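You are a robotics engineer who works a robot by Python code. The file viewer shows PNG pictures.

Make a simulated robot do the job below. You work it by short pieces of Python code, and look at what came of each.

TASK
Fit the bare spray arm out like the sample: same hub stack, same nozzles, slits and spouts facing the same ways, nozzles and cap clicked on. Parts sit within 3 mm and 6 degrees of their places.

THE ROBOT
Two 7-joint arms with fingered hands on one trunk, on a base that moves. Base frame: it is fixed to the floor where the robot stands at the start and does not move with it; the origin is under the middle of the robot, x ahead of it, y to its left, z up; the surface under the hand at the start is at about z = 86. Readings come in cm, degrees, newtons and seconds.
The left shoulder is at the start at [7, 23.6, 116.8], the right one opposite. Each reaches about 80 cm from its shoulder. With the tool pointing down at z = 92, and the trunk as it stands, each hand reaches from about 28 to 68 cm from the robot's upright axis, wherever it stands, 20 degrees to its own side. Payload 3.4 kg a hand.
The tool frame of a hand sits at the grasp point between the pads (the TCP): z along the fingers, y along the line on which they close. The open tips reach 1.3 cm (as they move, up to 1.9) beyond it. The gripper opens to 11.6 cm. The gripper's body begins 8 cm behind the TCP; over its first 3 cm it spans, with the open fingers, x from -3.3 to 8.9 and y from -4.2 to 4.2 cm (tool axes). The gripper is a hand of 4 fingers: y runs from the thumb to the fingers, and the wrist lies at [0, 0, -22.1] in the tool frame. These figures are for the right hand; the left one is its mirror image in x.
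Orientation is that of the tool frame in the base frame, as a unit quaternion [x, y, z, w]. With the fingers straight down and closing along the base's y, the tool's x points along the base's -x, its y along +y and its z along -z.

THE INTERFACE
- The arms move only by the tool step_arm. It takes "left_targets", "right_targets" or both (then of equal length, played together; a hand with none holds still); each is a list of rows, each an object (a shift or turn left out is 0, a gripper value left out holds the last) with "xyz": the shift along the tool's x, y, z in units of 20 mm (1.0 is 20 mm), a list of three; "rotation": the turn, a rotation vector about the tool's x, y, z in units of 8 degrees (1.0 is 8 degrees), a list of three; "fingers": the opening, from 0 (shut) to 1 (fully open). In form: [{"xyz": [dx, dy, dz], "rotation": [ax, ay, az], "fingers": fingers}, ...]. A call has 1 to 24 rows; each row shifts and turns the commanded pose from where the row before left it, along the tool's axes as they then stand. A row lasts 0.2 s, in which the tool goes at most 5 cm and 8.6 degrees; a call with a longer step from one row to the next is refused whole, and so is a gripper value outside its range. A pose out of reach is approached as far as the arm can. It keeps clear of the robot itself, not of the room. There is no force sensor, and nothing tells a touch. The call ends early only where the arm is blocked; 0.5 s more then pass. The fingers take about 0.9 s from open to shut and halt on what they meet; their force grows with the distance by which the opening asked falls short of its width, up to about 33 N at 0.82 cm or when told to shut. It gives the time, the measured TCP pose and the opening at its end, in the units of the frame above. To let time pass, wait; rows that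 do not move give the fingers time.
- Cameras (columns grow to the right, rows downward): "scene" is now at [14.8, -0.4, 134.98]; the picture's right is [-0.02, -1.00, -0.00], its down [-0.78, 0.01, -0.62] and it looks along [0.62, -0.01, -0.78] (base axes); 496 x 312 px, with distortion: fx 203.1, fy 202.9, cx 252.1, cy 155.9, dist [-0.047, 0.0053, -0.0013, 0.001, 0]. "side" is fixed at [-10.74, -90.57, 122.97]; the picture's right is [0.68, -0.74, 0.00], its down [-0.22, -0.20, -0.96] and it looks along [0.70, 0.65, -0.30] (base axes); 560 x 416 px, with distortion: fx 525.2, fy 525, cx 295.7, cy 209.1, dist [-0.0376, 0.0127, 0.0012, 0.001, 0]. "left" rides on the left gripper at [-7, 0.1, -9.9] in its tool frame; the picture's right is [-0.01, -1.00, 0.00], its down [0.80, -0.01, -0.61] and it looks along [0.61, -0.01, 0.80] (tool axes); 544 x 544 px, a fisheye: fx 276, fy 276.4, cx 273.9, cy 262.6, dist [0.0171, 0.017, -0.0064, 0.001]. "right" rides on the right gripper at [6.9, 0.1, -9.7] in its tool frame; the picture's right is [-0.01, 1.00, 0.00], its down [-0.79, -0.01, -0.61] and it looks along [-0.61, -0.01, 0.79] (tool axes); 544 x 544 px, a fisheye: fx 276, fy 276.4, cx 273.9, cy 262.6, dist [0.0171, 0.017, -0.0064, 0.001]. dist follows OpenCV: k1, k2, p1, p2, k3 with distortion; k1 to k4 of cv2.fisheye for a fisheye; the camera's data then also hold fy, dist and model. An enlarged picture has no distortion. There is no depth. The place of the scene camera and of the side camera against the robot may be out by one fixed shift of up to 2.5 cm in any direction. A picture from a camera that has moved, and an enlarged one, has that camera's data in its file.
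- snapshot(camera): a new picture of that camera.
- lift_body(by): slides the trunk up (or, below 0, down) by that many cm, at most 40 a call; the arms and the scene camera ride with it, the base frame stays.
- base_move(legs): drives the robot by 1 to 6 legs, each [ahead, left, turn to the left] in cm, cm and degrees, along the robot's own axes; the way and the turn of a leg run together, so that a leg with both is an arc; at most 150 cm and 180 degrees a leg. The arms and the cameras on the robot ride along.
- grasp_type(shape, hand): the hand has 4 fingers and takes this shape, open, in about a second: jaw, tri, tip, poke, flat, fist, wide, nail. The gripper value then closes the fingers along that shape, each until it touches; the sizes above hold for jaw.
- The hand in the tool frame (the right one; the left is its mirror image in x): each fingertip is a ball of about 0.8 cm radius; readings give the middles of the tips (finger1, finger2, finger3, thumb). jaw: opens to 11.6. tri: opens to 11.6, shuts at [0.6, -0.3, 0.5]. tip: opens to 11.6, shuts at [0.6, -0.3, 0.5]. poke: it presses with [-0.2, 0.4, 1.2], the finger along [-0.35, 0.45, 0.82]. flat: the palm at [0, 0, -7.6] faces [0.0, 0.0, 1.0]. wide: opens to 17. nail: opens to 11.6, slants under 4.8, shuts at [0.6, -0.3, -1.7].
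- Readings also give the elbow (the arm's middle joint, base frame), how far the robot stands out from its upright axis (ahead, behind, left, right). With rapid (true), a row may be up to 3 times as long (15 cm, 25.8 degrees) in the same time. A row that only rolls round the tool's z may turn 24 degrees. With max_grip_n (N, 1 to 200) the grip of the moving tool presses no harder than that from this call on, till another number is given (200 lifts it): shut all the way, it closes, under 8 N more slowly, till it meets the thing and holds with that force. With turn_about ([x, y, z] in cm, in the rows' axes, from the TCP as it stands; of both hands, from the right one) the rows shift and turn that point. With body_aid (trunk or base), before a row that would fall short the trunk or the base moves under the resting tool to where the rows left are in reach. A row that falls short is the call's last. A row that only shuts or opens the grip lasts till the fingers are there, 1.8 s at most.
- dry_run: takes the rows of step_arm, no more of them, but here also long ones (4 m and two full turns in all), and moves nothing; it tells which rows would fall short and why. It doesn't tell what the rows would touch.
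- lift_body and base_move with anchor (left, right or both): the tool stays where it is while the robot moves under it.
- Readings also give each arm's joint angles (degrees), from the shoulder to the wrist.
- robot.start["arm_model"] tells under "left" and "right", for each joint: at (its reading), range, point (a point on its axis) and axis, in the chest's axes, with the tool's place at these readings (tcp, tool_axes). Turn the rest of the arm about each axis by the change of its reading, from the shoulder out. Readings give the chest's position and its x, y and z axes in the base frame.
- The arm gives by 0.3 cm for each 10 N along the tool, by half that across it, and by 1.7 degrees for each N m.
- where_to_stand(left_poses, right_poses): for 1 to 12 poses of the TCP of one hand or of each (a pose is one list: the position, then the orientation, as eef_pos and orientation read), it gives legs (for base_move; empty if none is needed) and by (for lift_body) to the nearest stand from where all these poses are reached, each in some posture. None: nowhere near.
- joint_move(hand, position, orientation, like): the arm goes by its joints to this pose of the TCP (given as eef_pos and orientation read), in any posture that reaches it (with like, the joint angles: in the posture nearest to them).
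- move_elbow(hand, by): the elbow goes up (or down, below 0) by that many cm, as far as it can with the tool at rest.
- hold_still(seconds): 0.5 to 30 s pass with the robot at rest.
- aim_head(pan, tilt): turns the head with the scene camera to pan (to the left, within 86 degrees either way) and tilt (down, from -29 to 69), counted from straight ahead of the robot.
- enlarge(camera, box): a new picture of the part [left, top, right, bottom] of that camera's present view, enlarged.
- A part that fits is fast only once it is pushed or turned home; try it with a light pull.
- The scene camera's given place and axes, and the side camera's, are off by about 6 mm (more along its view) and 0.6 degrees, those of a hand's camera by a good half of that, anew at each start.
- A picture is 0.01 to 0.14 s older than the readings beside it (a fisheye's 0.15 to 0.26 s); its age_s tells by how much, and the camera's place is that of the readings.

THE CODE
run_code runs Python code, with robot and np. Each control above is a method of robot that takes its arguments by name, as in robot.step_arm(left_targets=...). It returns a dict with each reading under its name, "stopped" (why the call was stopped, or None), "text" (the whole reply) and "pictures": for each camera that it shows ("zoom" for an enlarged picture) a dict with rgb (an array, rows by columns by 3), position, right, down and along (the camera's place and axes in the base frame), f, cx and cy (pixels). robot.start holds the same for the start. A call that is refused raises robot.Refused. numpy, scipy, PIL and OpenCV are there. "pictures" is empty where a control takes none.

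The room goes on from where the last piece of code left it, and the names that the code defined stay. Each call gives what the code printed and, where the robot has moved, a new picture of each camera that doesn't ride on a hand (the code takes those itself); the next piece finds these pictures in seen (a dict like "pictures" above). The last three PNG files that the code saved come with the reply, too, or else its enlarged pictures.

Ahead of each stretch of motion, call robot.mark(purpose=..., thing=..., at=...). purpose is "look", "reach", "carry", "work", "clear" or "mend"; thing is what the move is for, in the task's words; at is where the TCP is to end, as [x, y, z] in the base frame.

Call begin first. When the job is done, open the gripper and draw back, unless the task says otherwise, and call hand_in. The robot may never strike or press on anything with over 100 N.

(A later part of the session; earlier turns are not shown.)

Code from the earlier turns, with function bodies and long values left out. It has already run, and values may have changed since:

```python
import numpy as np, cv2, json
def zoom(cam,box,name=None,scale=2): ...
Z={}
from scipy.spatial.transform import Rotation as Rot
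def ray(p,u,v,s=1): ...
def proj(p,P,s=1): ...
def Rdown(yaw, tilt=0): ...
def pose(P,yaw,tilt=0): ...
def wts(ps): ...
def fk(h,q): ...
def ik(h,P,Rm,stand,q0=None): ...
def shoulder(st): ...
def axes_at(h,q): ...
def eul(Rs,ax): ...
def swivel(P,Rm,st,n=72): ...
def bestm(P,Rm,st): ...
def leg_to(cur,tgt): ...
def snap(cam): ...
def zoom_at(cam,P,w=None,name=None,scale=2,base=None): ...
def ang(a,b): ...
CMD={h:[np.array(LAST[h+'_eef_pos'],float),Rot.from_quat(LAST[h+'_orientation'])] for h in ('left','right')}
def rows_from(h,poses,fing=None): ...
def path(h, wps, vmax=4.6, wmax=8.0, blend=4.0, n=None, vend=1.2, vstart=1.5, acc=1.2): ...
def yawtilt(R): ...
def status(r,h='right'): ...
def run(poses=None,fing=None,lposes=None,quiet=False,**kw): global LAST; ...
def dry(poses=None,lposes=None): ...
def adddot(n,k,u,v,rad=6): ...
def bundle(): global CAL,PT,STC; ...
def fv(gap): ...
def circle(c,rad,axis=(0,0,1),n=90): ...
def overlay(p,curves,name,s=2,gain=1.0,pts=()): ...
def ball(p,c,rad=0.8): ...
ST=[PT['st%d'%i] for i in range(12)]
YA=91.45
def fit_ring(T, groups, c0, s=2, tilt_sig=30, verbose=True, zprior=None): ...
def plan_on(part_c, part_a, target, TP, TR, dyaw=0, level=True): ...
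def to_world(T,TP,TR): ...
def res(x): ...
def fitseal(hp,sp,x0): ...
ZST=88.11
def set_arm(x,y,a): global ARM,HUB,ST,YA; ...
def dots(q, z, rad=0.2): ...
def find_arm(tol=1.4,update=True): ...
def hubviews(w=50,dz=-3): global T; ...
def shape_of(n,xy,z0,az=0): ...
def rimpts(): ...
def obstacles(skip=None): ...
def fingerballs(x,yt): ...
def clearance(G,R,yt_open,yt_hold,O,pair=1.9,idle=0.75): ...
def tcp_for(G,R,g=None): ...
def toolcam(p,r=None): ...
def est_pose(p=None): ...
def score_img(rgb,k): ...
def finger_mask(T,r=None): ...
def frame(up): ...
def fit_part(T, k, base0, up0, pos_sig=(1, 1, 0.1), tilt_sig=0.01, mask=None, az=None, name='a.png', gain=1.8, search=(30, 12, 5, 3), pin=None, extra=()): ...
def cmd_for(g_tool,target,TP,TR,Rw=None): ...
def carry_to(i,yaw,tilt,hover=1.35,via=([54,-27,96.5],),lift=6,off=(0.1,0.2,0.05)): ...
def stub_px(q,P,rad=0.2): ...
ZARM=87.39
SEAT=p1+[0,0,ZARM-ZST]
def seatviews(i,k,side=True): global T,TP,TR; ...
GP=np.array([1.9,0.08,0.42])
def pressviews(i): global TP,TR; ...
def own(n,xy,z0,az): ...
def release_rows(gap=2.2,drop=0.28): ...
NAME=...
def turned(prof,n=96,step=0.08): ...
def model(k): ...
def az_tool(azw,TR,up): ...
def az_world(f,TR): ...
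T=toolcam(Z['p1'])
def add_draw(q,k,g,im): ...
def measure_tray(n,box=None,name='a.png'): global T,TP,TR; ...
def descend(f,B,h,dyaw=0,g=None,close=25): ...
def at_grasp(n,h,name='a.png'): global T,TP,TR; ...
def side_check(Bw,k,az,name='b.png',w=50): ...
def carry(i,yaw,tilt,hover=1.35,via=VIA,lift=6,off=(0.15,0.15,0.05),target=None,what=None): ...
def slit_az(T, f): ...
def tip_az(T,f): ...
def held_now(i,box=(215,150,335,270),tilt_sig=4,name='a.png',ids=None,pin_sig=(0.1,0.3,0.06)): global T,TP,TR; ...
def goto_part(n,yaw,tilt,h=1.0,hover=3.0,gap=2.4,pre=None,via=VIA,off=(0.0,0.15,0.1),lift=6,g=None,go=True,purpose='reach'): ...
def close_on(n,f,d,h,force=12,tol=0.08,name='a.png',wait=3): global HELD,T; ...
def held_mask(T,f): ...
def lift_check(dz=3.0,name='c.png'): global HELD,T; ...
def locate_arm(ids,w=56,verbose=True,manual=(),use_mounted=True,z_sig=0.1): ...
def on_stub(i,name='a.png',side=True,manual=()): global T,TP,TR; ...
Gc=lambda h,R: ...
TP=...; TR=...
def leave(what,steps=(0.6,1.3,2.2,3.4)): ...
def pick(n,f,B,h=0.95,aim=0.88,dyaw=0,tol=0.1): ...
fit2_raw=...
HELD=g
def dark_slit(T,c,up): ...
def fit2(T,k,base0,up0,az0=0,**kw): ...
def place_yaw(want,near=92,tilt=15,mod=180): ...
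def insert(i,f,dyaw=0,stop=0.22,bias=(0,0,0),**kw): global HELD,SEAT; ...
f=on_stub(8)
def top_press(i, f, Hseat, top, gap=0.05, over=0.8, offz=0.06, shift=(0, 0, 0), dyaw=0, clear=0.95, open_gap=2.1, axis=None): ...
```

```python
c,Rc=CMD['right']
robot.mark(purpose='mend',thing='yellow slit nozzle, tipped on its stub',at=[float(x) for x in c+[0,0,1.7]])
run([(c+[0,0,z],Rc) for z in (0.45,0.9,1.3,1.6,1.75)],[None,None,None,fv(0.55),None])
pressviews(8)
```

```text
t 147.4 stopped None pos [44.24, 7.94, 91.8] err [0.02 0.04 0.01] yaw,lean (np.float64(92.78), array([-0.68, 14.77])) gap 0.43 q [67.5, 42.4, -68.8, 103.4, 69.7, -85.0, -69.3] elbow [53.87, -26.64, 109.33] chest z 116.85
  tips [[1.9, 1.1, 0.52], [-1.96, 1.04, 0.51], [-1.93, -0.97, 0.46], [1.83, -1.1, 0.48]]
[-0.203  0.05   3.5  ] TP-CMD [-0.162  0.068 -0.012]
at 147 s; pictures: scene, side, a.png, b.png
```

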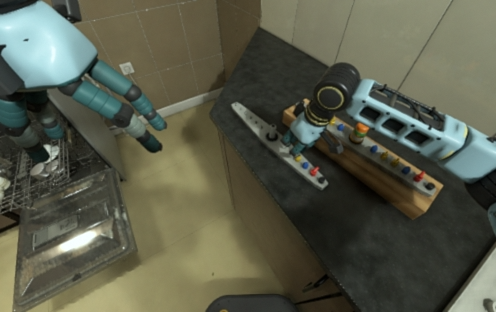

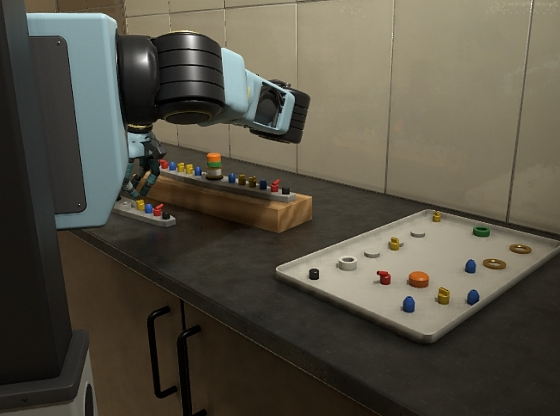

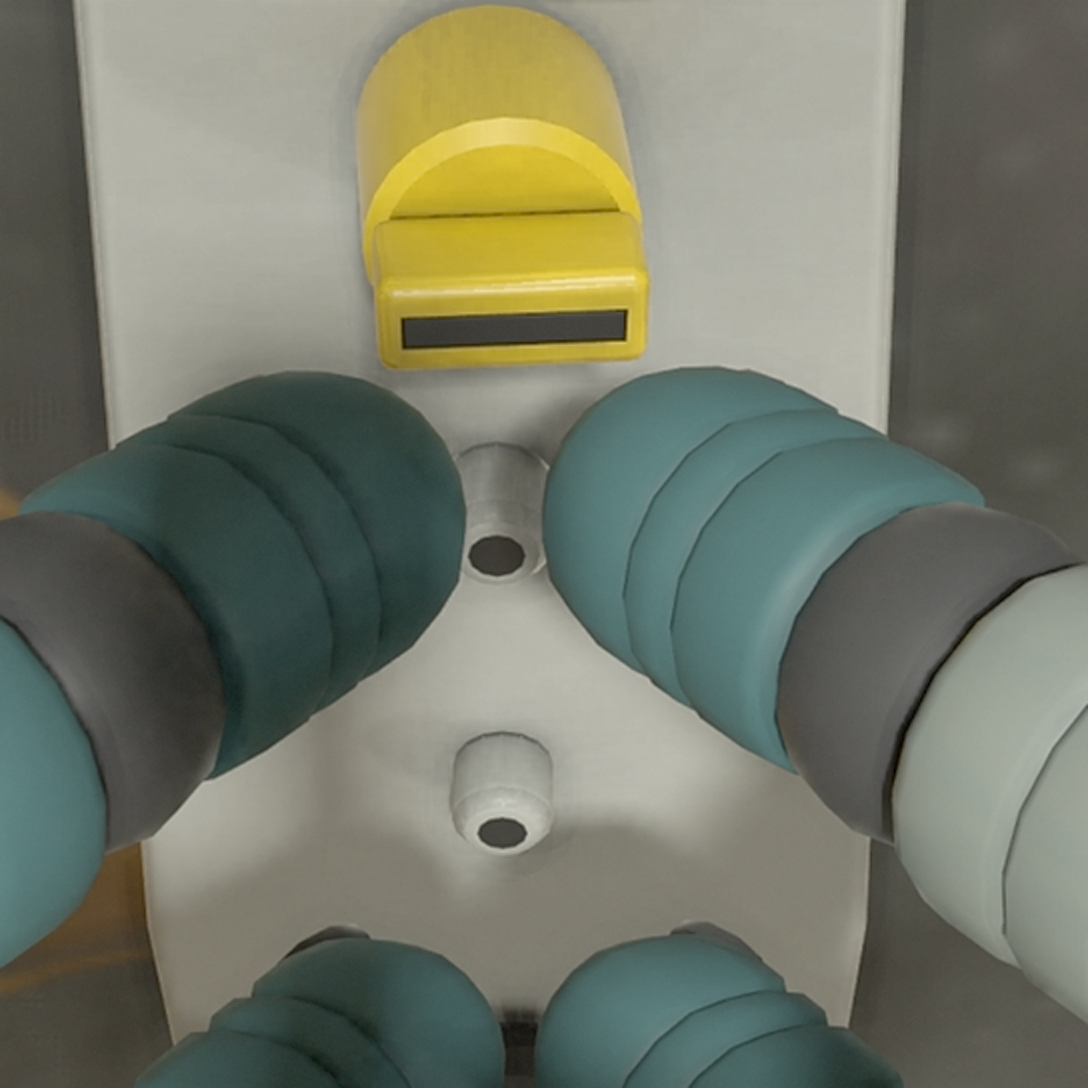

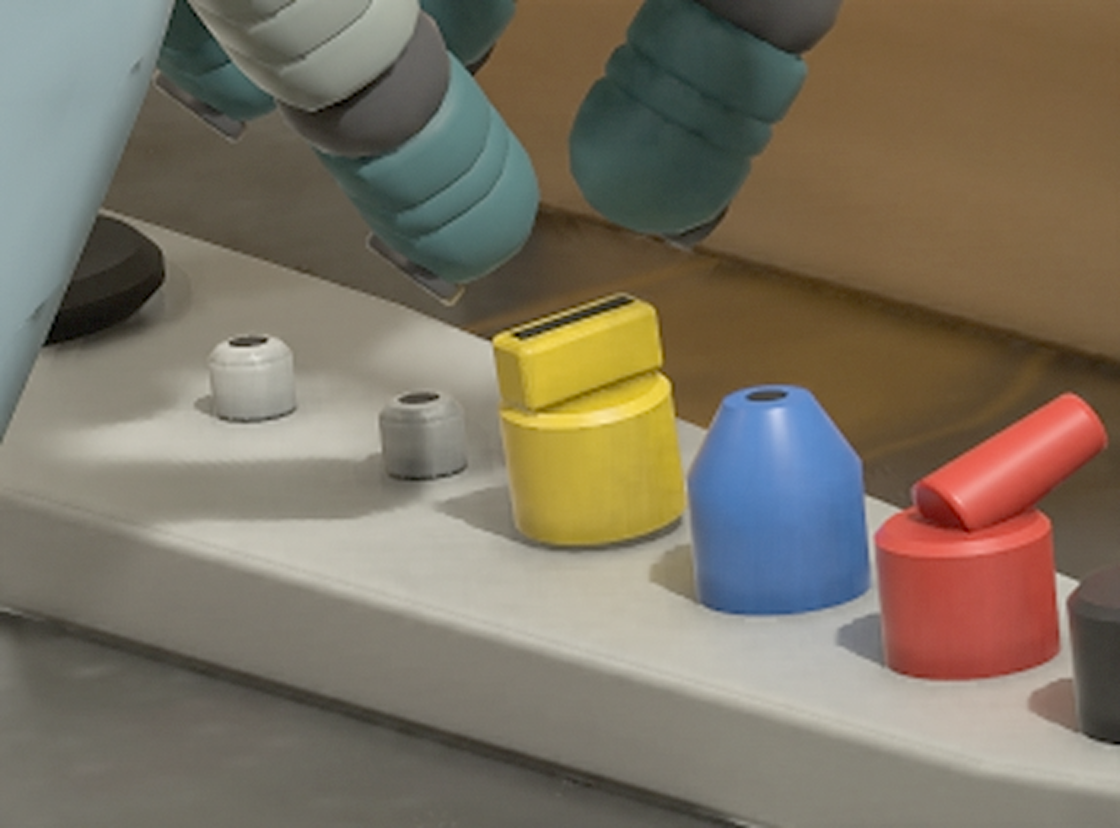

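```python
def look_at(i,k,h=0.0,az=None,name='a.png',ids=None,tilt_sig=5,free=0.3):
    global T,TP,TR
    TP,TR=locate_arm(ids or [j for j in range(12) if j!=i and abs(j-i)<6],verbose=False); up=TR.inv().apply([0,0,1])
    b0=TR.inv().apply(np.array([*ST[i][:2],ZARM+h])-TP); u,v=proj(toolcam(snap('right')),b0+up)[0]
    T=toolcam(zoom('right',[int(u-50),int(v-50),int(u+50),int(v+50)]))
    f=fit2(T,k,b0,up,az_tool(YA-90 if az is None else az,TR,up),pos_sig=(1,1,1),tilt_sig=tilt_sig,mask=finger_mask(T),name=name,search=(14,6,3),pin=(TR.inv().apply(ST[i]-TP)-0.3*up,0.42-h,(0.04,0.04,free)))
    s=''
    if k=='y': s='slit az %.1f'%az_world({'dir':slit_az(T,f)[0]},TR)
    if k=='r': s='tip az %.1f'%az_world({'dir':tip_az(T,f)[0]},TR)
    print('base - seat',TP+TR.apply(f['b'])-[*ST[i][:2],ZARM],'lean',np.degrees(TR.apply(f['up'])[:2]),'az',round(az_world(f,TR),1),s,'want',round(YA-90,1),'| GP-axis',TP+TR.apply(GP)-[*ST[i][:2],ZARM],'TP-CMD',TP-CMD['right'][0])
    return f
f=look_at(8,'y',h=0.1)
find_arm(update=False)
```

```text
y base [ 2.79  -0.141  3.71 ] shift [-0.069  0.151  0.028] tilt [4.685 2.387] az 88.5 n 163 med|e| 0.18
base - seat [0.015 0.042 0.092] lean [-4.581 -2.566] az 0.7 slit az 0.8 want 1.9 | GP-axis [-0.203  0.051  3.5  ] TP-CMD [-0.162  0.068 -0.012]
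arm [44.004 17.53   2.272] from stubs [0, 1, 2, 3, 4, 5] median res 0.01
at 147 s; pictures: a.png
```

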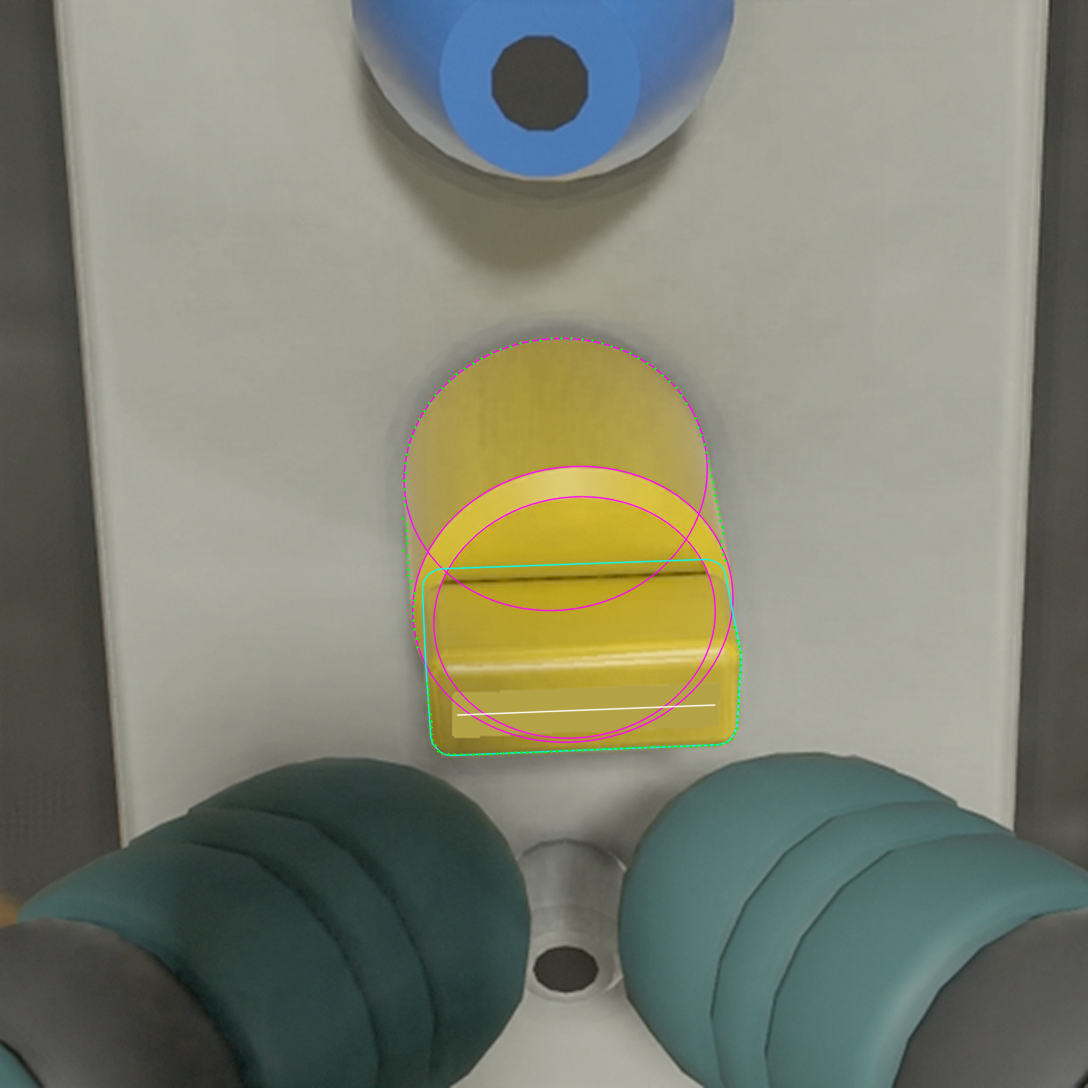

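```python
GP=np.array([1.9,-0.02,0.45])
c,Rc=CMD['right']; d=np.array([*ST[8][:2],ZARM])-(TP+TR.apply(GP)); print(d); c=c+[d[0]+0.03,d[1]-0.02,0]
robot.mark(purpose='mend',thing='yellow slit nozzle, pressed home',at=[float(x) for x in c-[0,0,1.0]])
run([(c-[0,0,z],Rc) for z in (0.2,0.5,0.8,1.05,1.3,1.55)])
pressviews(8)
```

```text
[ 0.104 -0.062 -3.471]
t 149.0 stopped None pos [44.11, 7.89, 90.74] err [-0.24  0.07  0.5 ] yaw,lean (np.float64(92.78), array([-0.68, 14.77])) gap 0.64 q [66.4, 42.4, -69.3, 102.8, 68.9, -83.7, -69.8] elbow [53.52, -26.87, 109.39] chest z 116.84
  tips [[1.88, 1.14, 0.36], [-1.9, 1.14, 0.56], [-1.84, -1.08, 0.5], [1.77, -1.07, 0.41]]
[-0.083  0.042  2.513] TP-CMD [-0.272  0.13   0.581]
at 149 s; pictures: scene, side, a.png, b.png
```

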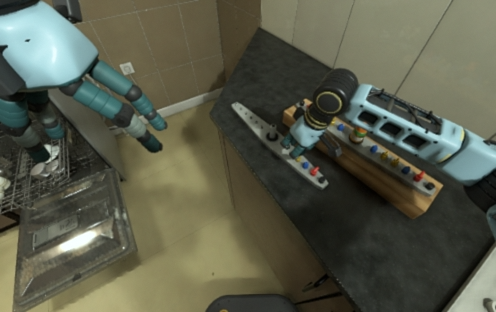

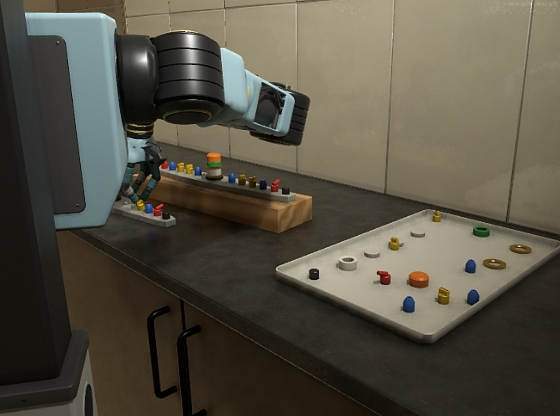

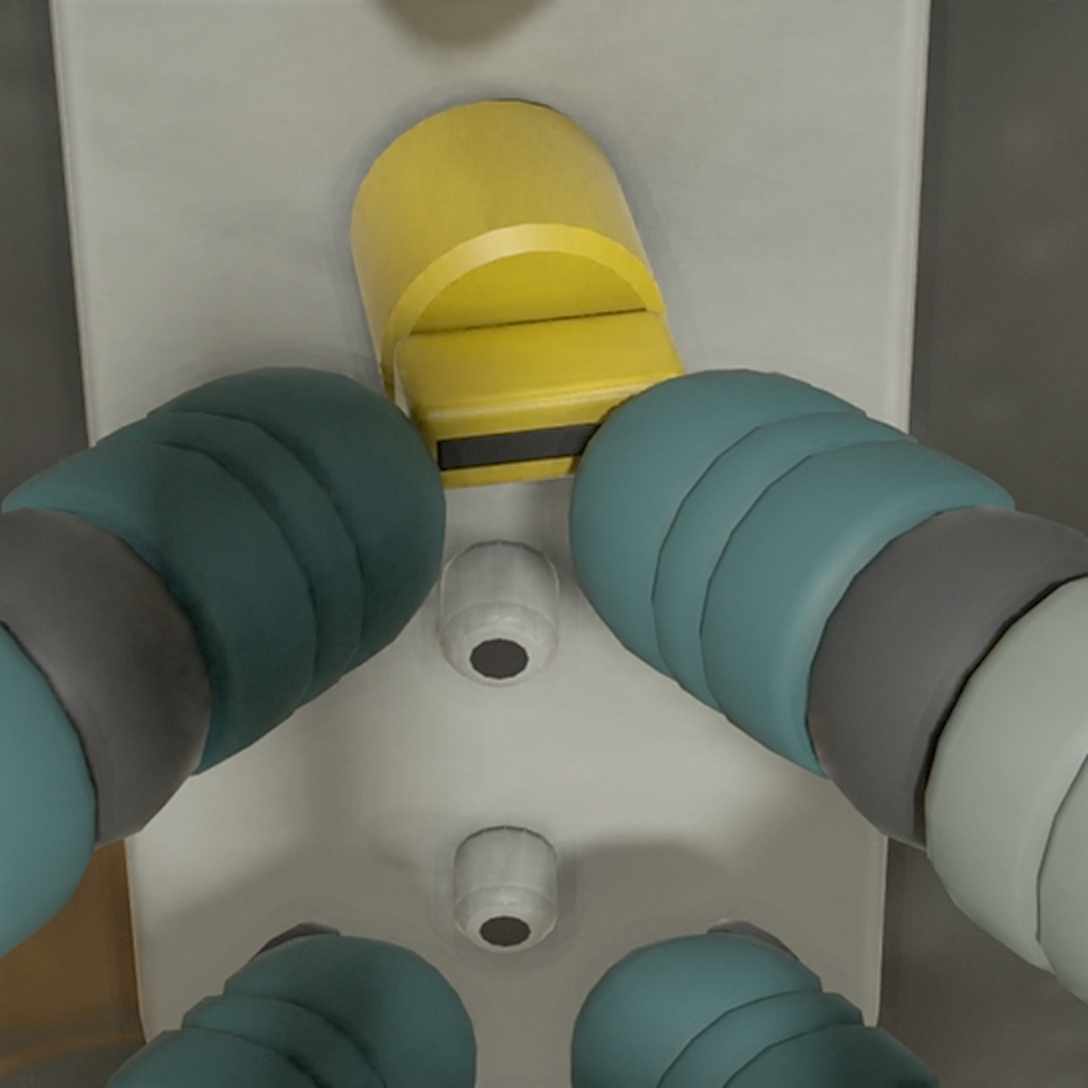

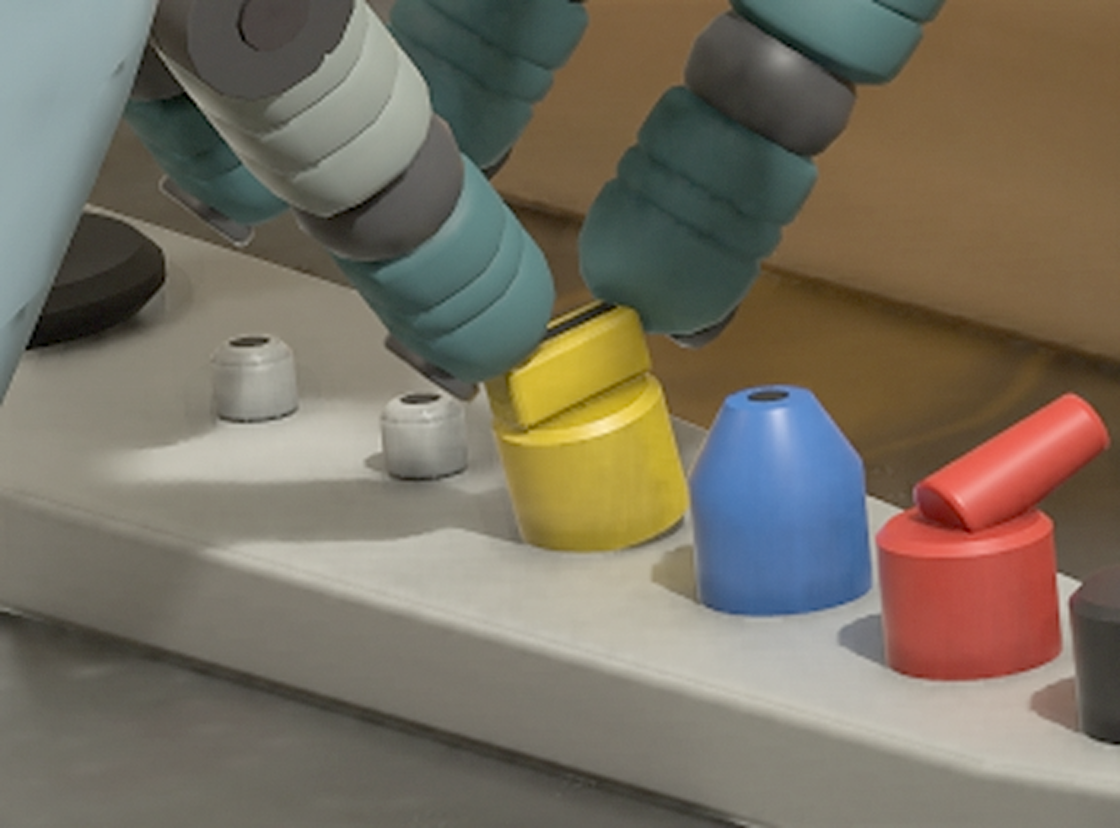

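```python
c,Rc=CMD['right']
run([(c+[x,0,z],Rc) for x,z in ((0.12,0.08),(0.24,0.12),(0.35,0.1))])
pressviews(8)
```

```text
t 149.9 stopped None pos [44.36, 7.88, 90.94] err [-0.34  0.06  0.6 ] yaw,lean (np.float64(92.84), array([-0.93, 14.69])) gap 0.64 q [66.5, 42.5, -69.1, 102.3, 69.3, -83.7, -70.4] elbow [53.84, -26.8, 108.93] chest z 116.83
  tips [[1.92, 1.18, 0.49], [-1.9, 1.14, 0.56], [-1.84, -1.08, 0.5], [1.77, -0.97, 0.42]]
[0.006 0.052 2.523] TP-CMD [-0.53   0.141  0.489]
at 150 s; pictures: scene, side, a.png, b.png
```

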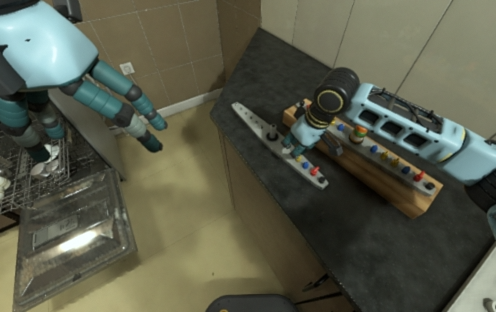

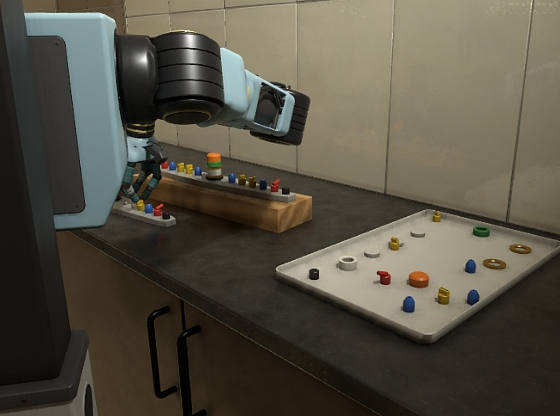

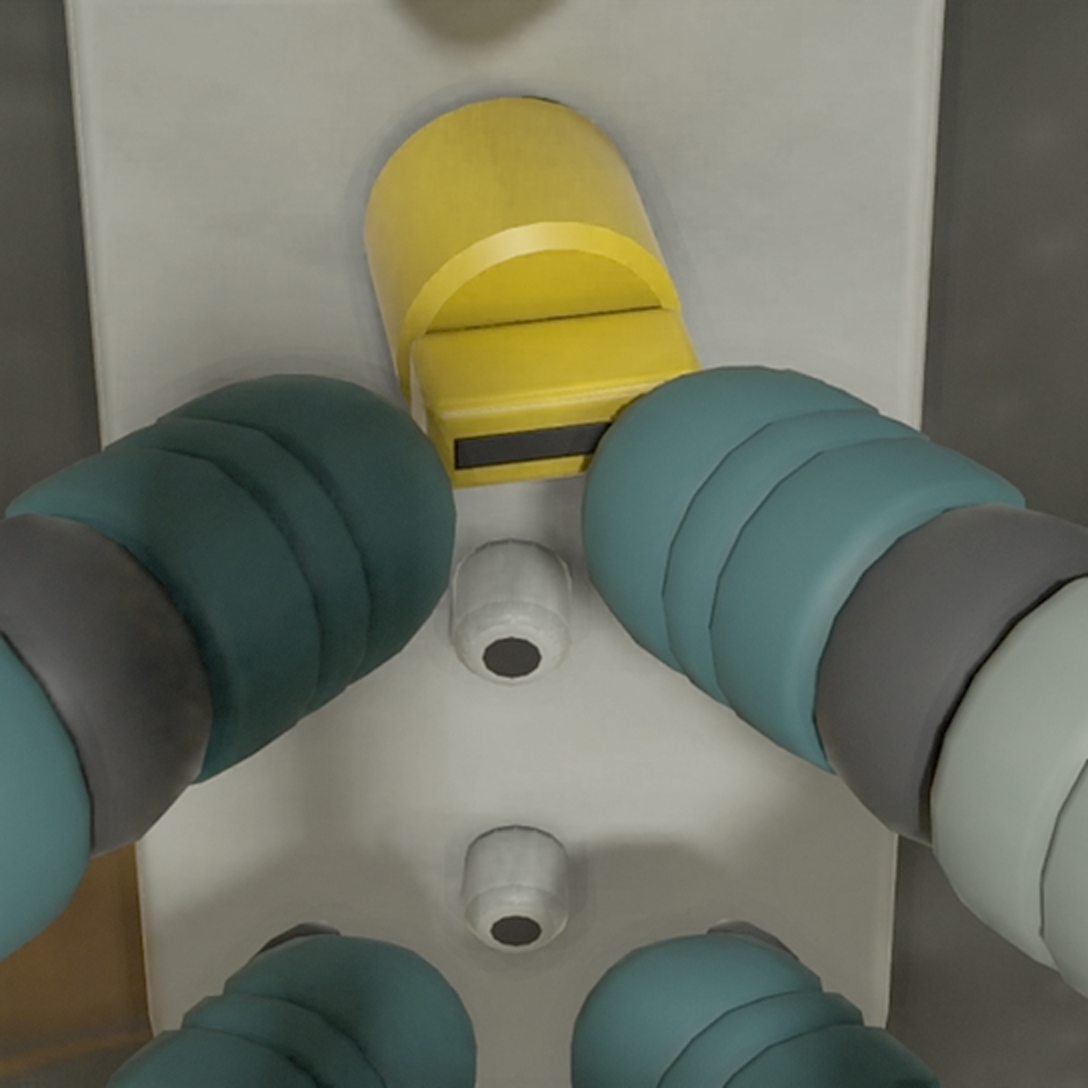

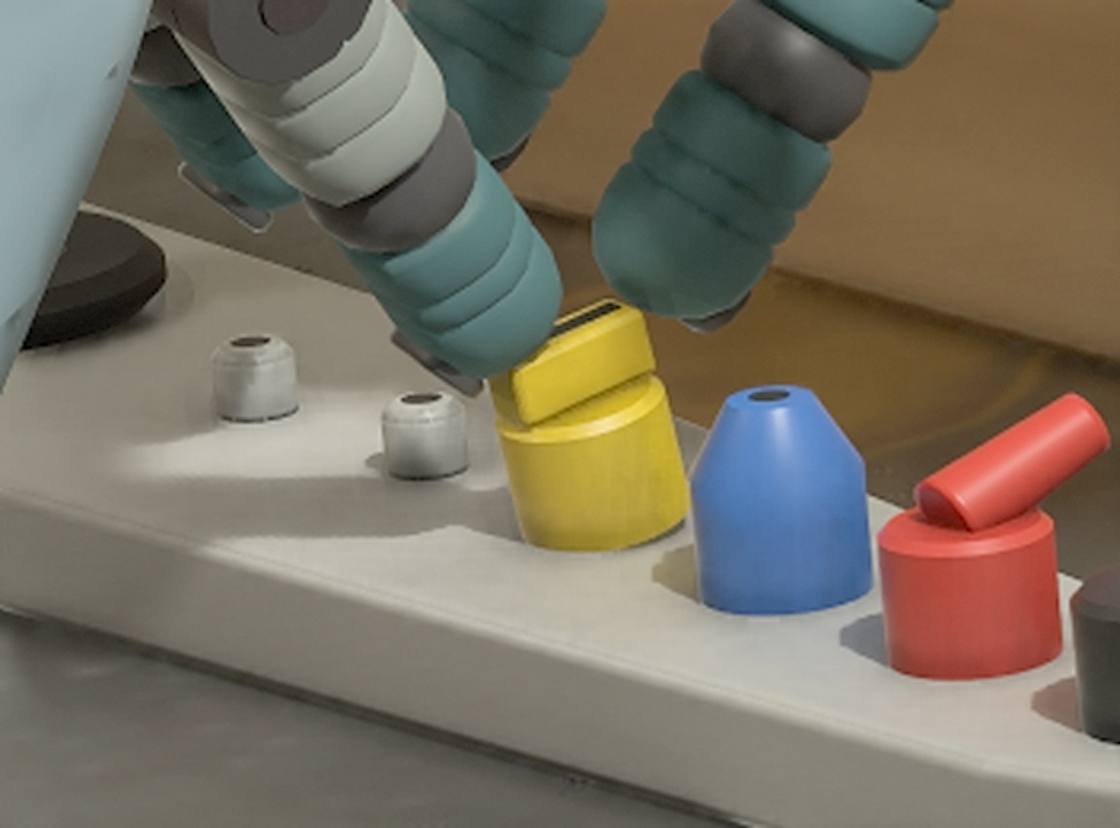

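```python
set_arm(44.004,17.53,2.272)
c,Rc=CMD['right']; R1=Rdown(YA-90,4); off=np.array([0.05,0.1,0.05])
G0=c+Rc.apply(GP)+[-0.42,0,0]; G1=np.array([*ST[8][:2],ZARM+3.35])-off
print(G0,G1)
rows=[(c+[-0.25,0,0.25],Rc),(c+[-0.42,0,0.6],Rc),(c+[-0.42,0,1.1],Rc),(c+[-0.42,0,1.6],Rc)]
y0=yawtilt(Rc)[0]; n=11
for s in np.linspace(0,1,n+1)[1:]:
    R=Rdown(y0+(YA-90-y0)*s,15-11*s); G=(G0+[0,0,1.6])*(1-s)+G1*s+[0,0,0.5*np.sin(np.pi*s)]; rows.append((G-R.apply(GP),R))
r=dry(rows)
if 'every row' in r['text']:
    robot.mark(purpose='mend',thing='yellow slit nozzle, pressed home on its shoulders',at=[float(x) for x in rows[-1][0]-[0,0,1.5]])
    run(rows); f=look_at(8,'y',h=0.1); Z['d8']=zoom_at('side',ST[8]+[0,0,.5],50); overlay(Z['d8'],[],'b.png',gain=1.6)
```

```text
[44.39   6.102 89.418] [44.406  6.039 90.69 ]
every row is in reach
right fingertips at the last pose, as now bent (base frame): [[44.3, 7.3, 90.8], [48.1, 7.4, 91.0], [48.2, 5.2, 91.0], [44.5, 5.1, 90.9]]
t 153.5 stopped None pos [46.23, 6.19, 91.49] err [-0.04  0.06  0.22] yaw,lean (np.float64(2.3), array([3.78, 0.08])) gap 0.39 q [66.7, 33.8, -64.9, 92.6, 67.1, -102.9, 16.3] elbow [52.18, -23.12, 108.44] chest z 116.83
  tips [[1.94, 1.05, 0.52], [-1.9, 1.14, 0.56], [-1.84, -1.08, 0.5], [1.71, -1.07, 0.43]]
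y base [2.11  0.046 3.86 ] shift [-0.204 -0.031  0.057] tilt [-0.863  6.504] az 178.5 n 132 med|e| 0.1
base - seat [ 0.049 -0.001  0.023] lean [-6.434 -1.208] az 1.6 slit az 1.7 want 2.3 | GP-axis [ 0.035 -0.056  3.44 ] TP-CMD [0.085 0.072 0.133]
at 153 s; pictures: scene, side, a.png, b.png
```

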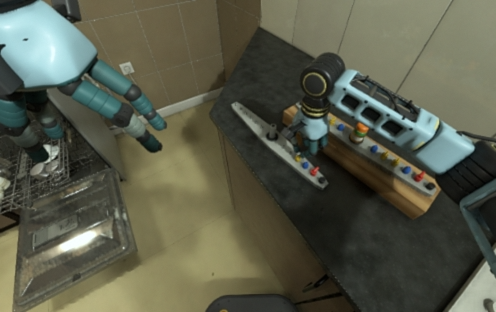

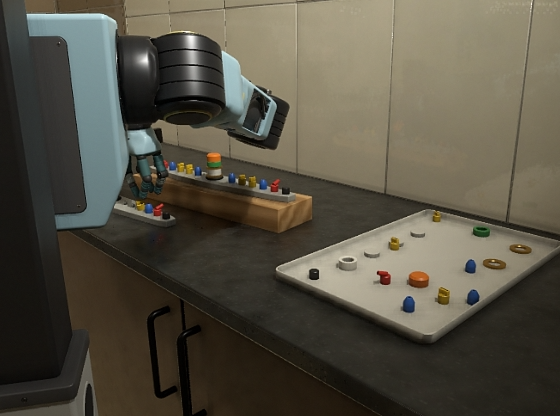

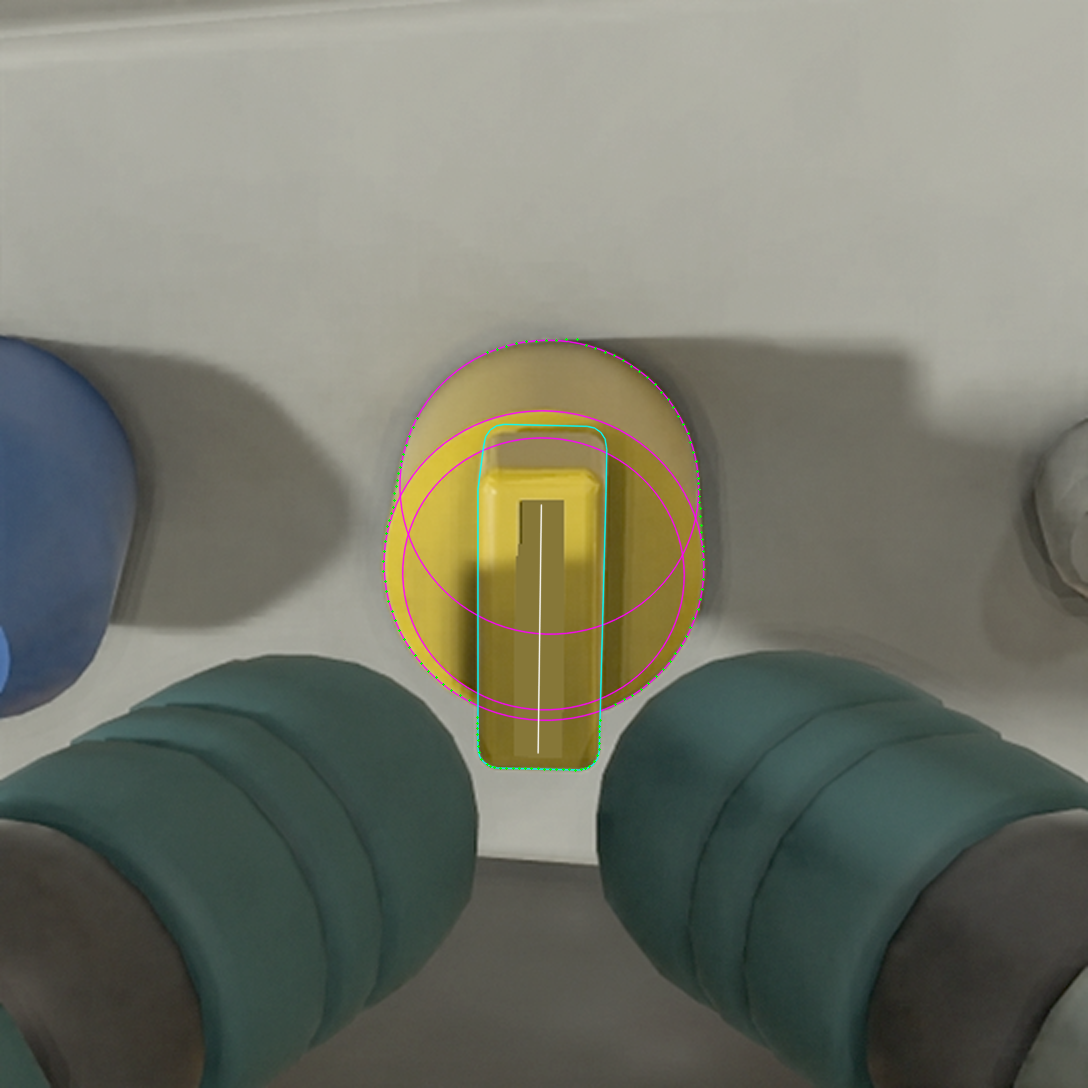

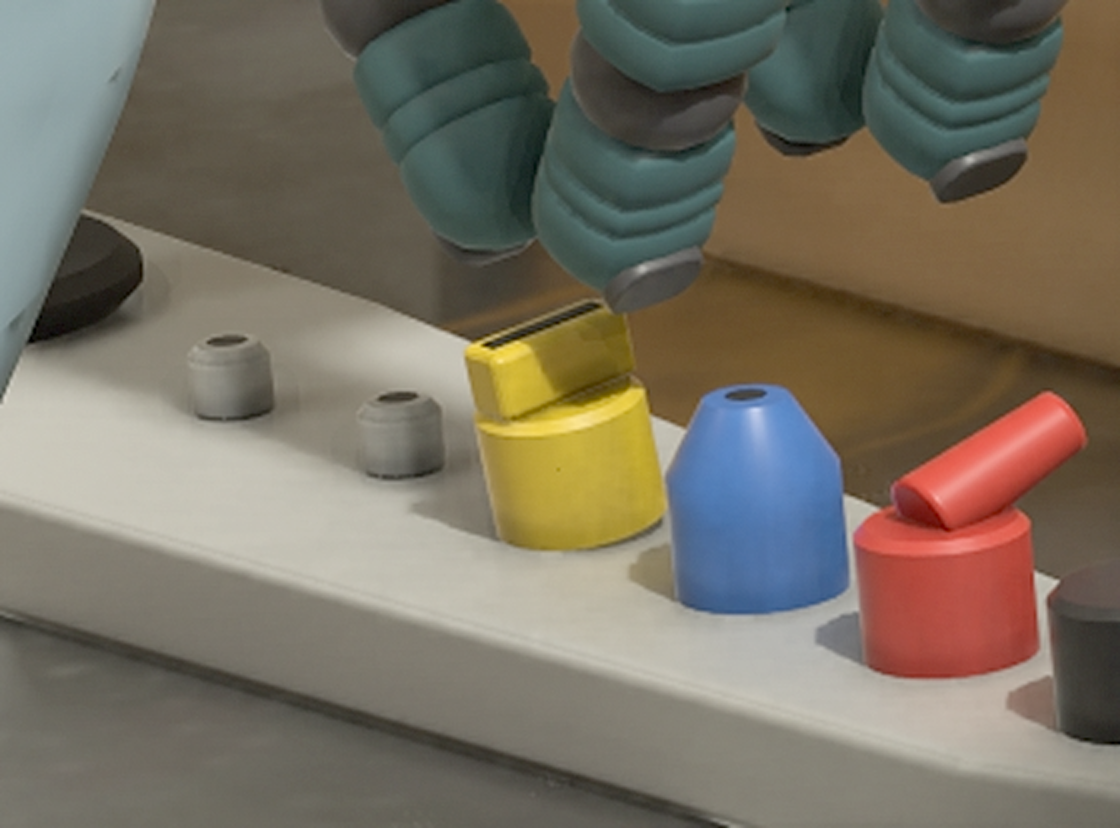

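```python
c,Rc=CMD['right']; c=c+[0.02,0.02,0]
run([(c+[x,0,-z],Rc) for x,z in ((0,0.35),(0,0.75),(0,1.1),(0,1.45),(0.04,1.75),(0.08,2.05),(0.1,2.3))])
pressviews(8)
```

```text
t 155.4 stopped None pos [46.2, 6.24, 89.61] err [-0.19  0.09  0.64] yaw,lean (np.float64(2.4), array([3.66, 0.42])) gap 0.66 q [64.9, 33.8, -65.6, 91.5, 65.7, -100.4, 15.3] elbow [51.63, -23.69, 107.48] chest z 116.88
  tips [[1.86, 1.06, 0.48], [-1.9, 1.14, 0.56], [-1.84, -1.08, 0.5], [1.77, -1.17, 0.45]]
[ 0.144 -0.008  1.594] TP-CMD [0.078 0.071 0.583]
at 155 s; pictures: scene, side, a.png, b.png
```

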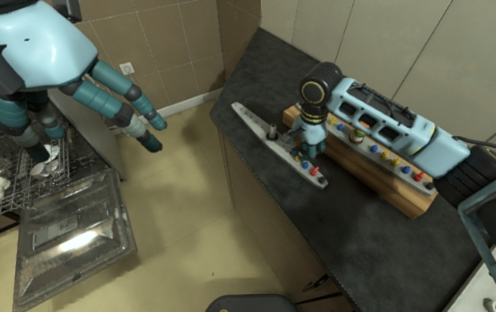

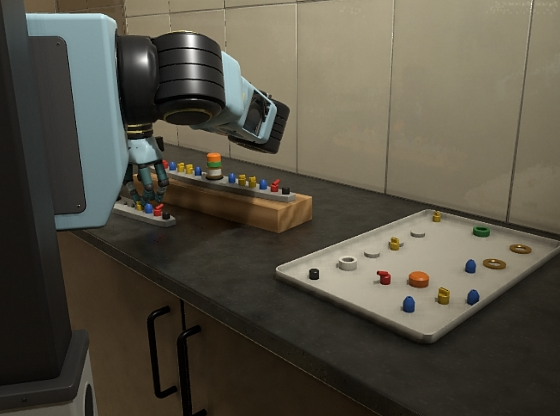

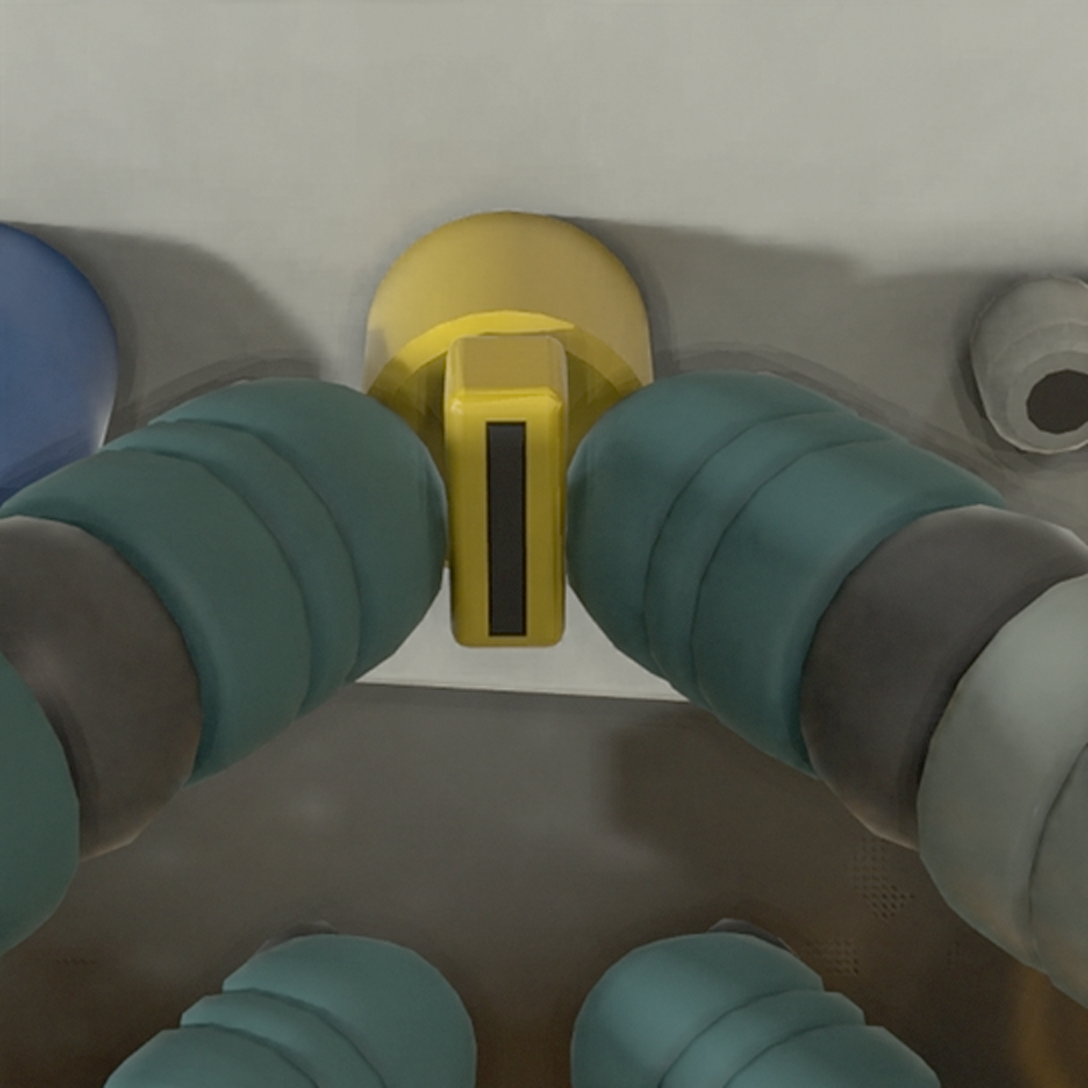

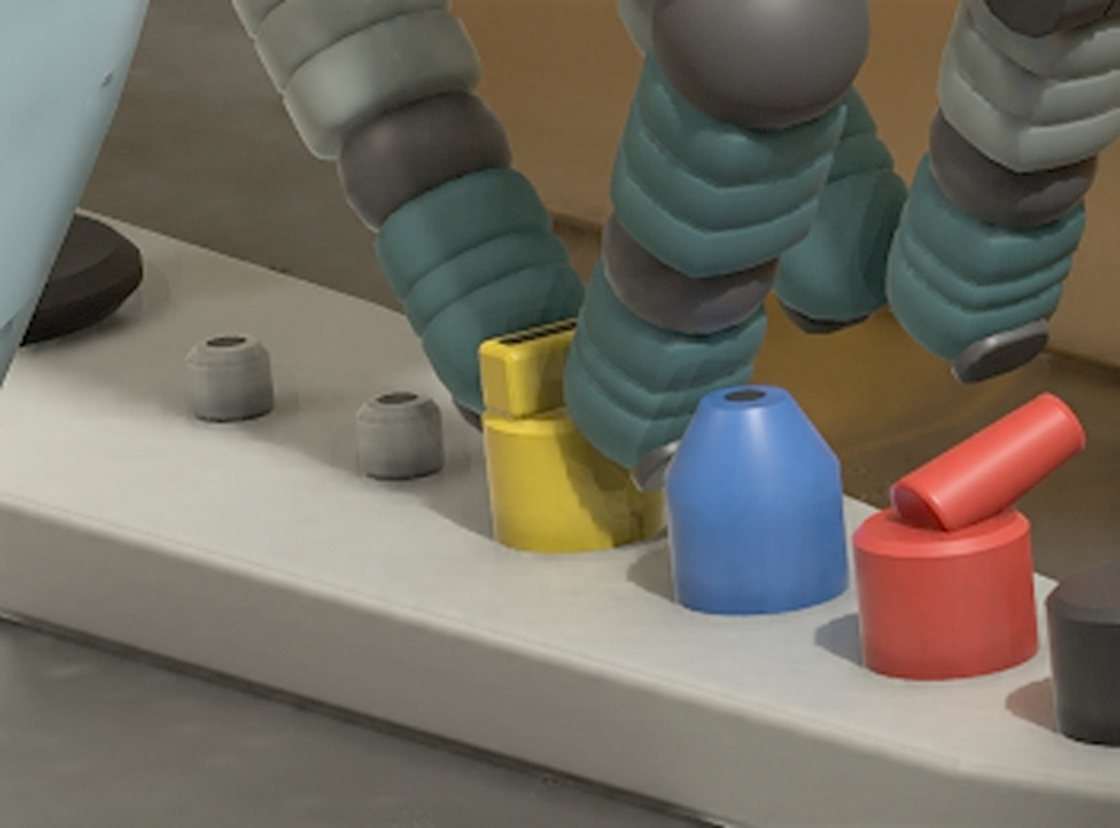

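```python
Z['yb']=Z['d8']; Z['ya']=Z['p4']
c,Rc=CMD['right']
run([(c+[x,0,-z],Rc) for x,z in ((0.01,0.2),(0.02,0.38),(0.03,0.5))])
pressviews(8)
T=toolcam(Z['p4']); up=TR.inv().apply([0,0,1]); b0=TR.inv().apply(np.array([*ST[8][:2],ZARM])-TP)
f0=dict(k='y',b=b0,up=up,dir=TR.inv().apply([1,0,0]))
f=fit2(T,'y',b0,up,az_tool(YA-90,TR,up),pos_sig=(1,1,1),tilt_sig=5,mask=finger_mask(T),name='c.png',pin=(b0+0.42*up,0.42,(0.04,0.04,0.3)))
print('base - seat',TP+TR.apply(f['b'])-[*ST[8][:2],ZARM],'lean',np.degrees(TR.apply(f['up'])[:2]),'az',az_world(f,TR))
```

```text
t 156.2 stopped None pos [46.5, 6.42, 89.45] err [0.08 0.27 0.98] yaw,lean (np.float64(2.4), array([3.54, 0.42])) gap 0.74 q [64.8, 33.8, -65.6, 91.2, 65.7, -100.1, 15.0] elbow [51.63, -23.69, 107.48] chest z 116.85
  tips [[1.84, 0.92, 0.27], [-1.91, 0.66, 0.25], [-1.96, -0.61, 0.33], [1.9, -1.15, 0.39]]
[ 0.191 -0.009  1.505] TP-CMD [0.096 0.07  0.989]
y base [ 2.169 -0.015  1.976] shift [-0.04   0.007 -0.014] tilt [-0.089  0.308] az 180.3 n 91 med|e| 0.14
base - seat [ 0.016 -0.007 -0.035] lean [-0.304 -0.102] az 2.541726333884088
at 156 s; pictures: scene, side, a.png, b.png, c.png
```

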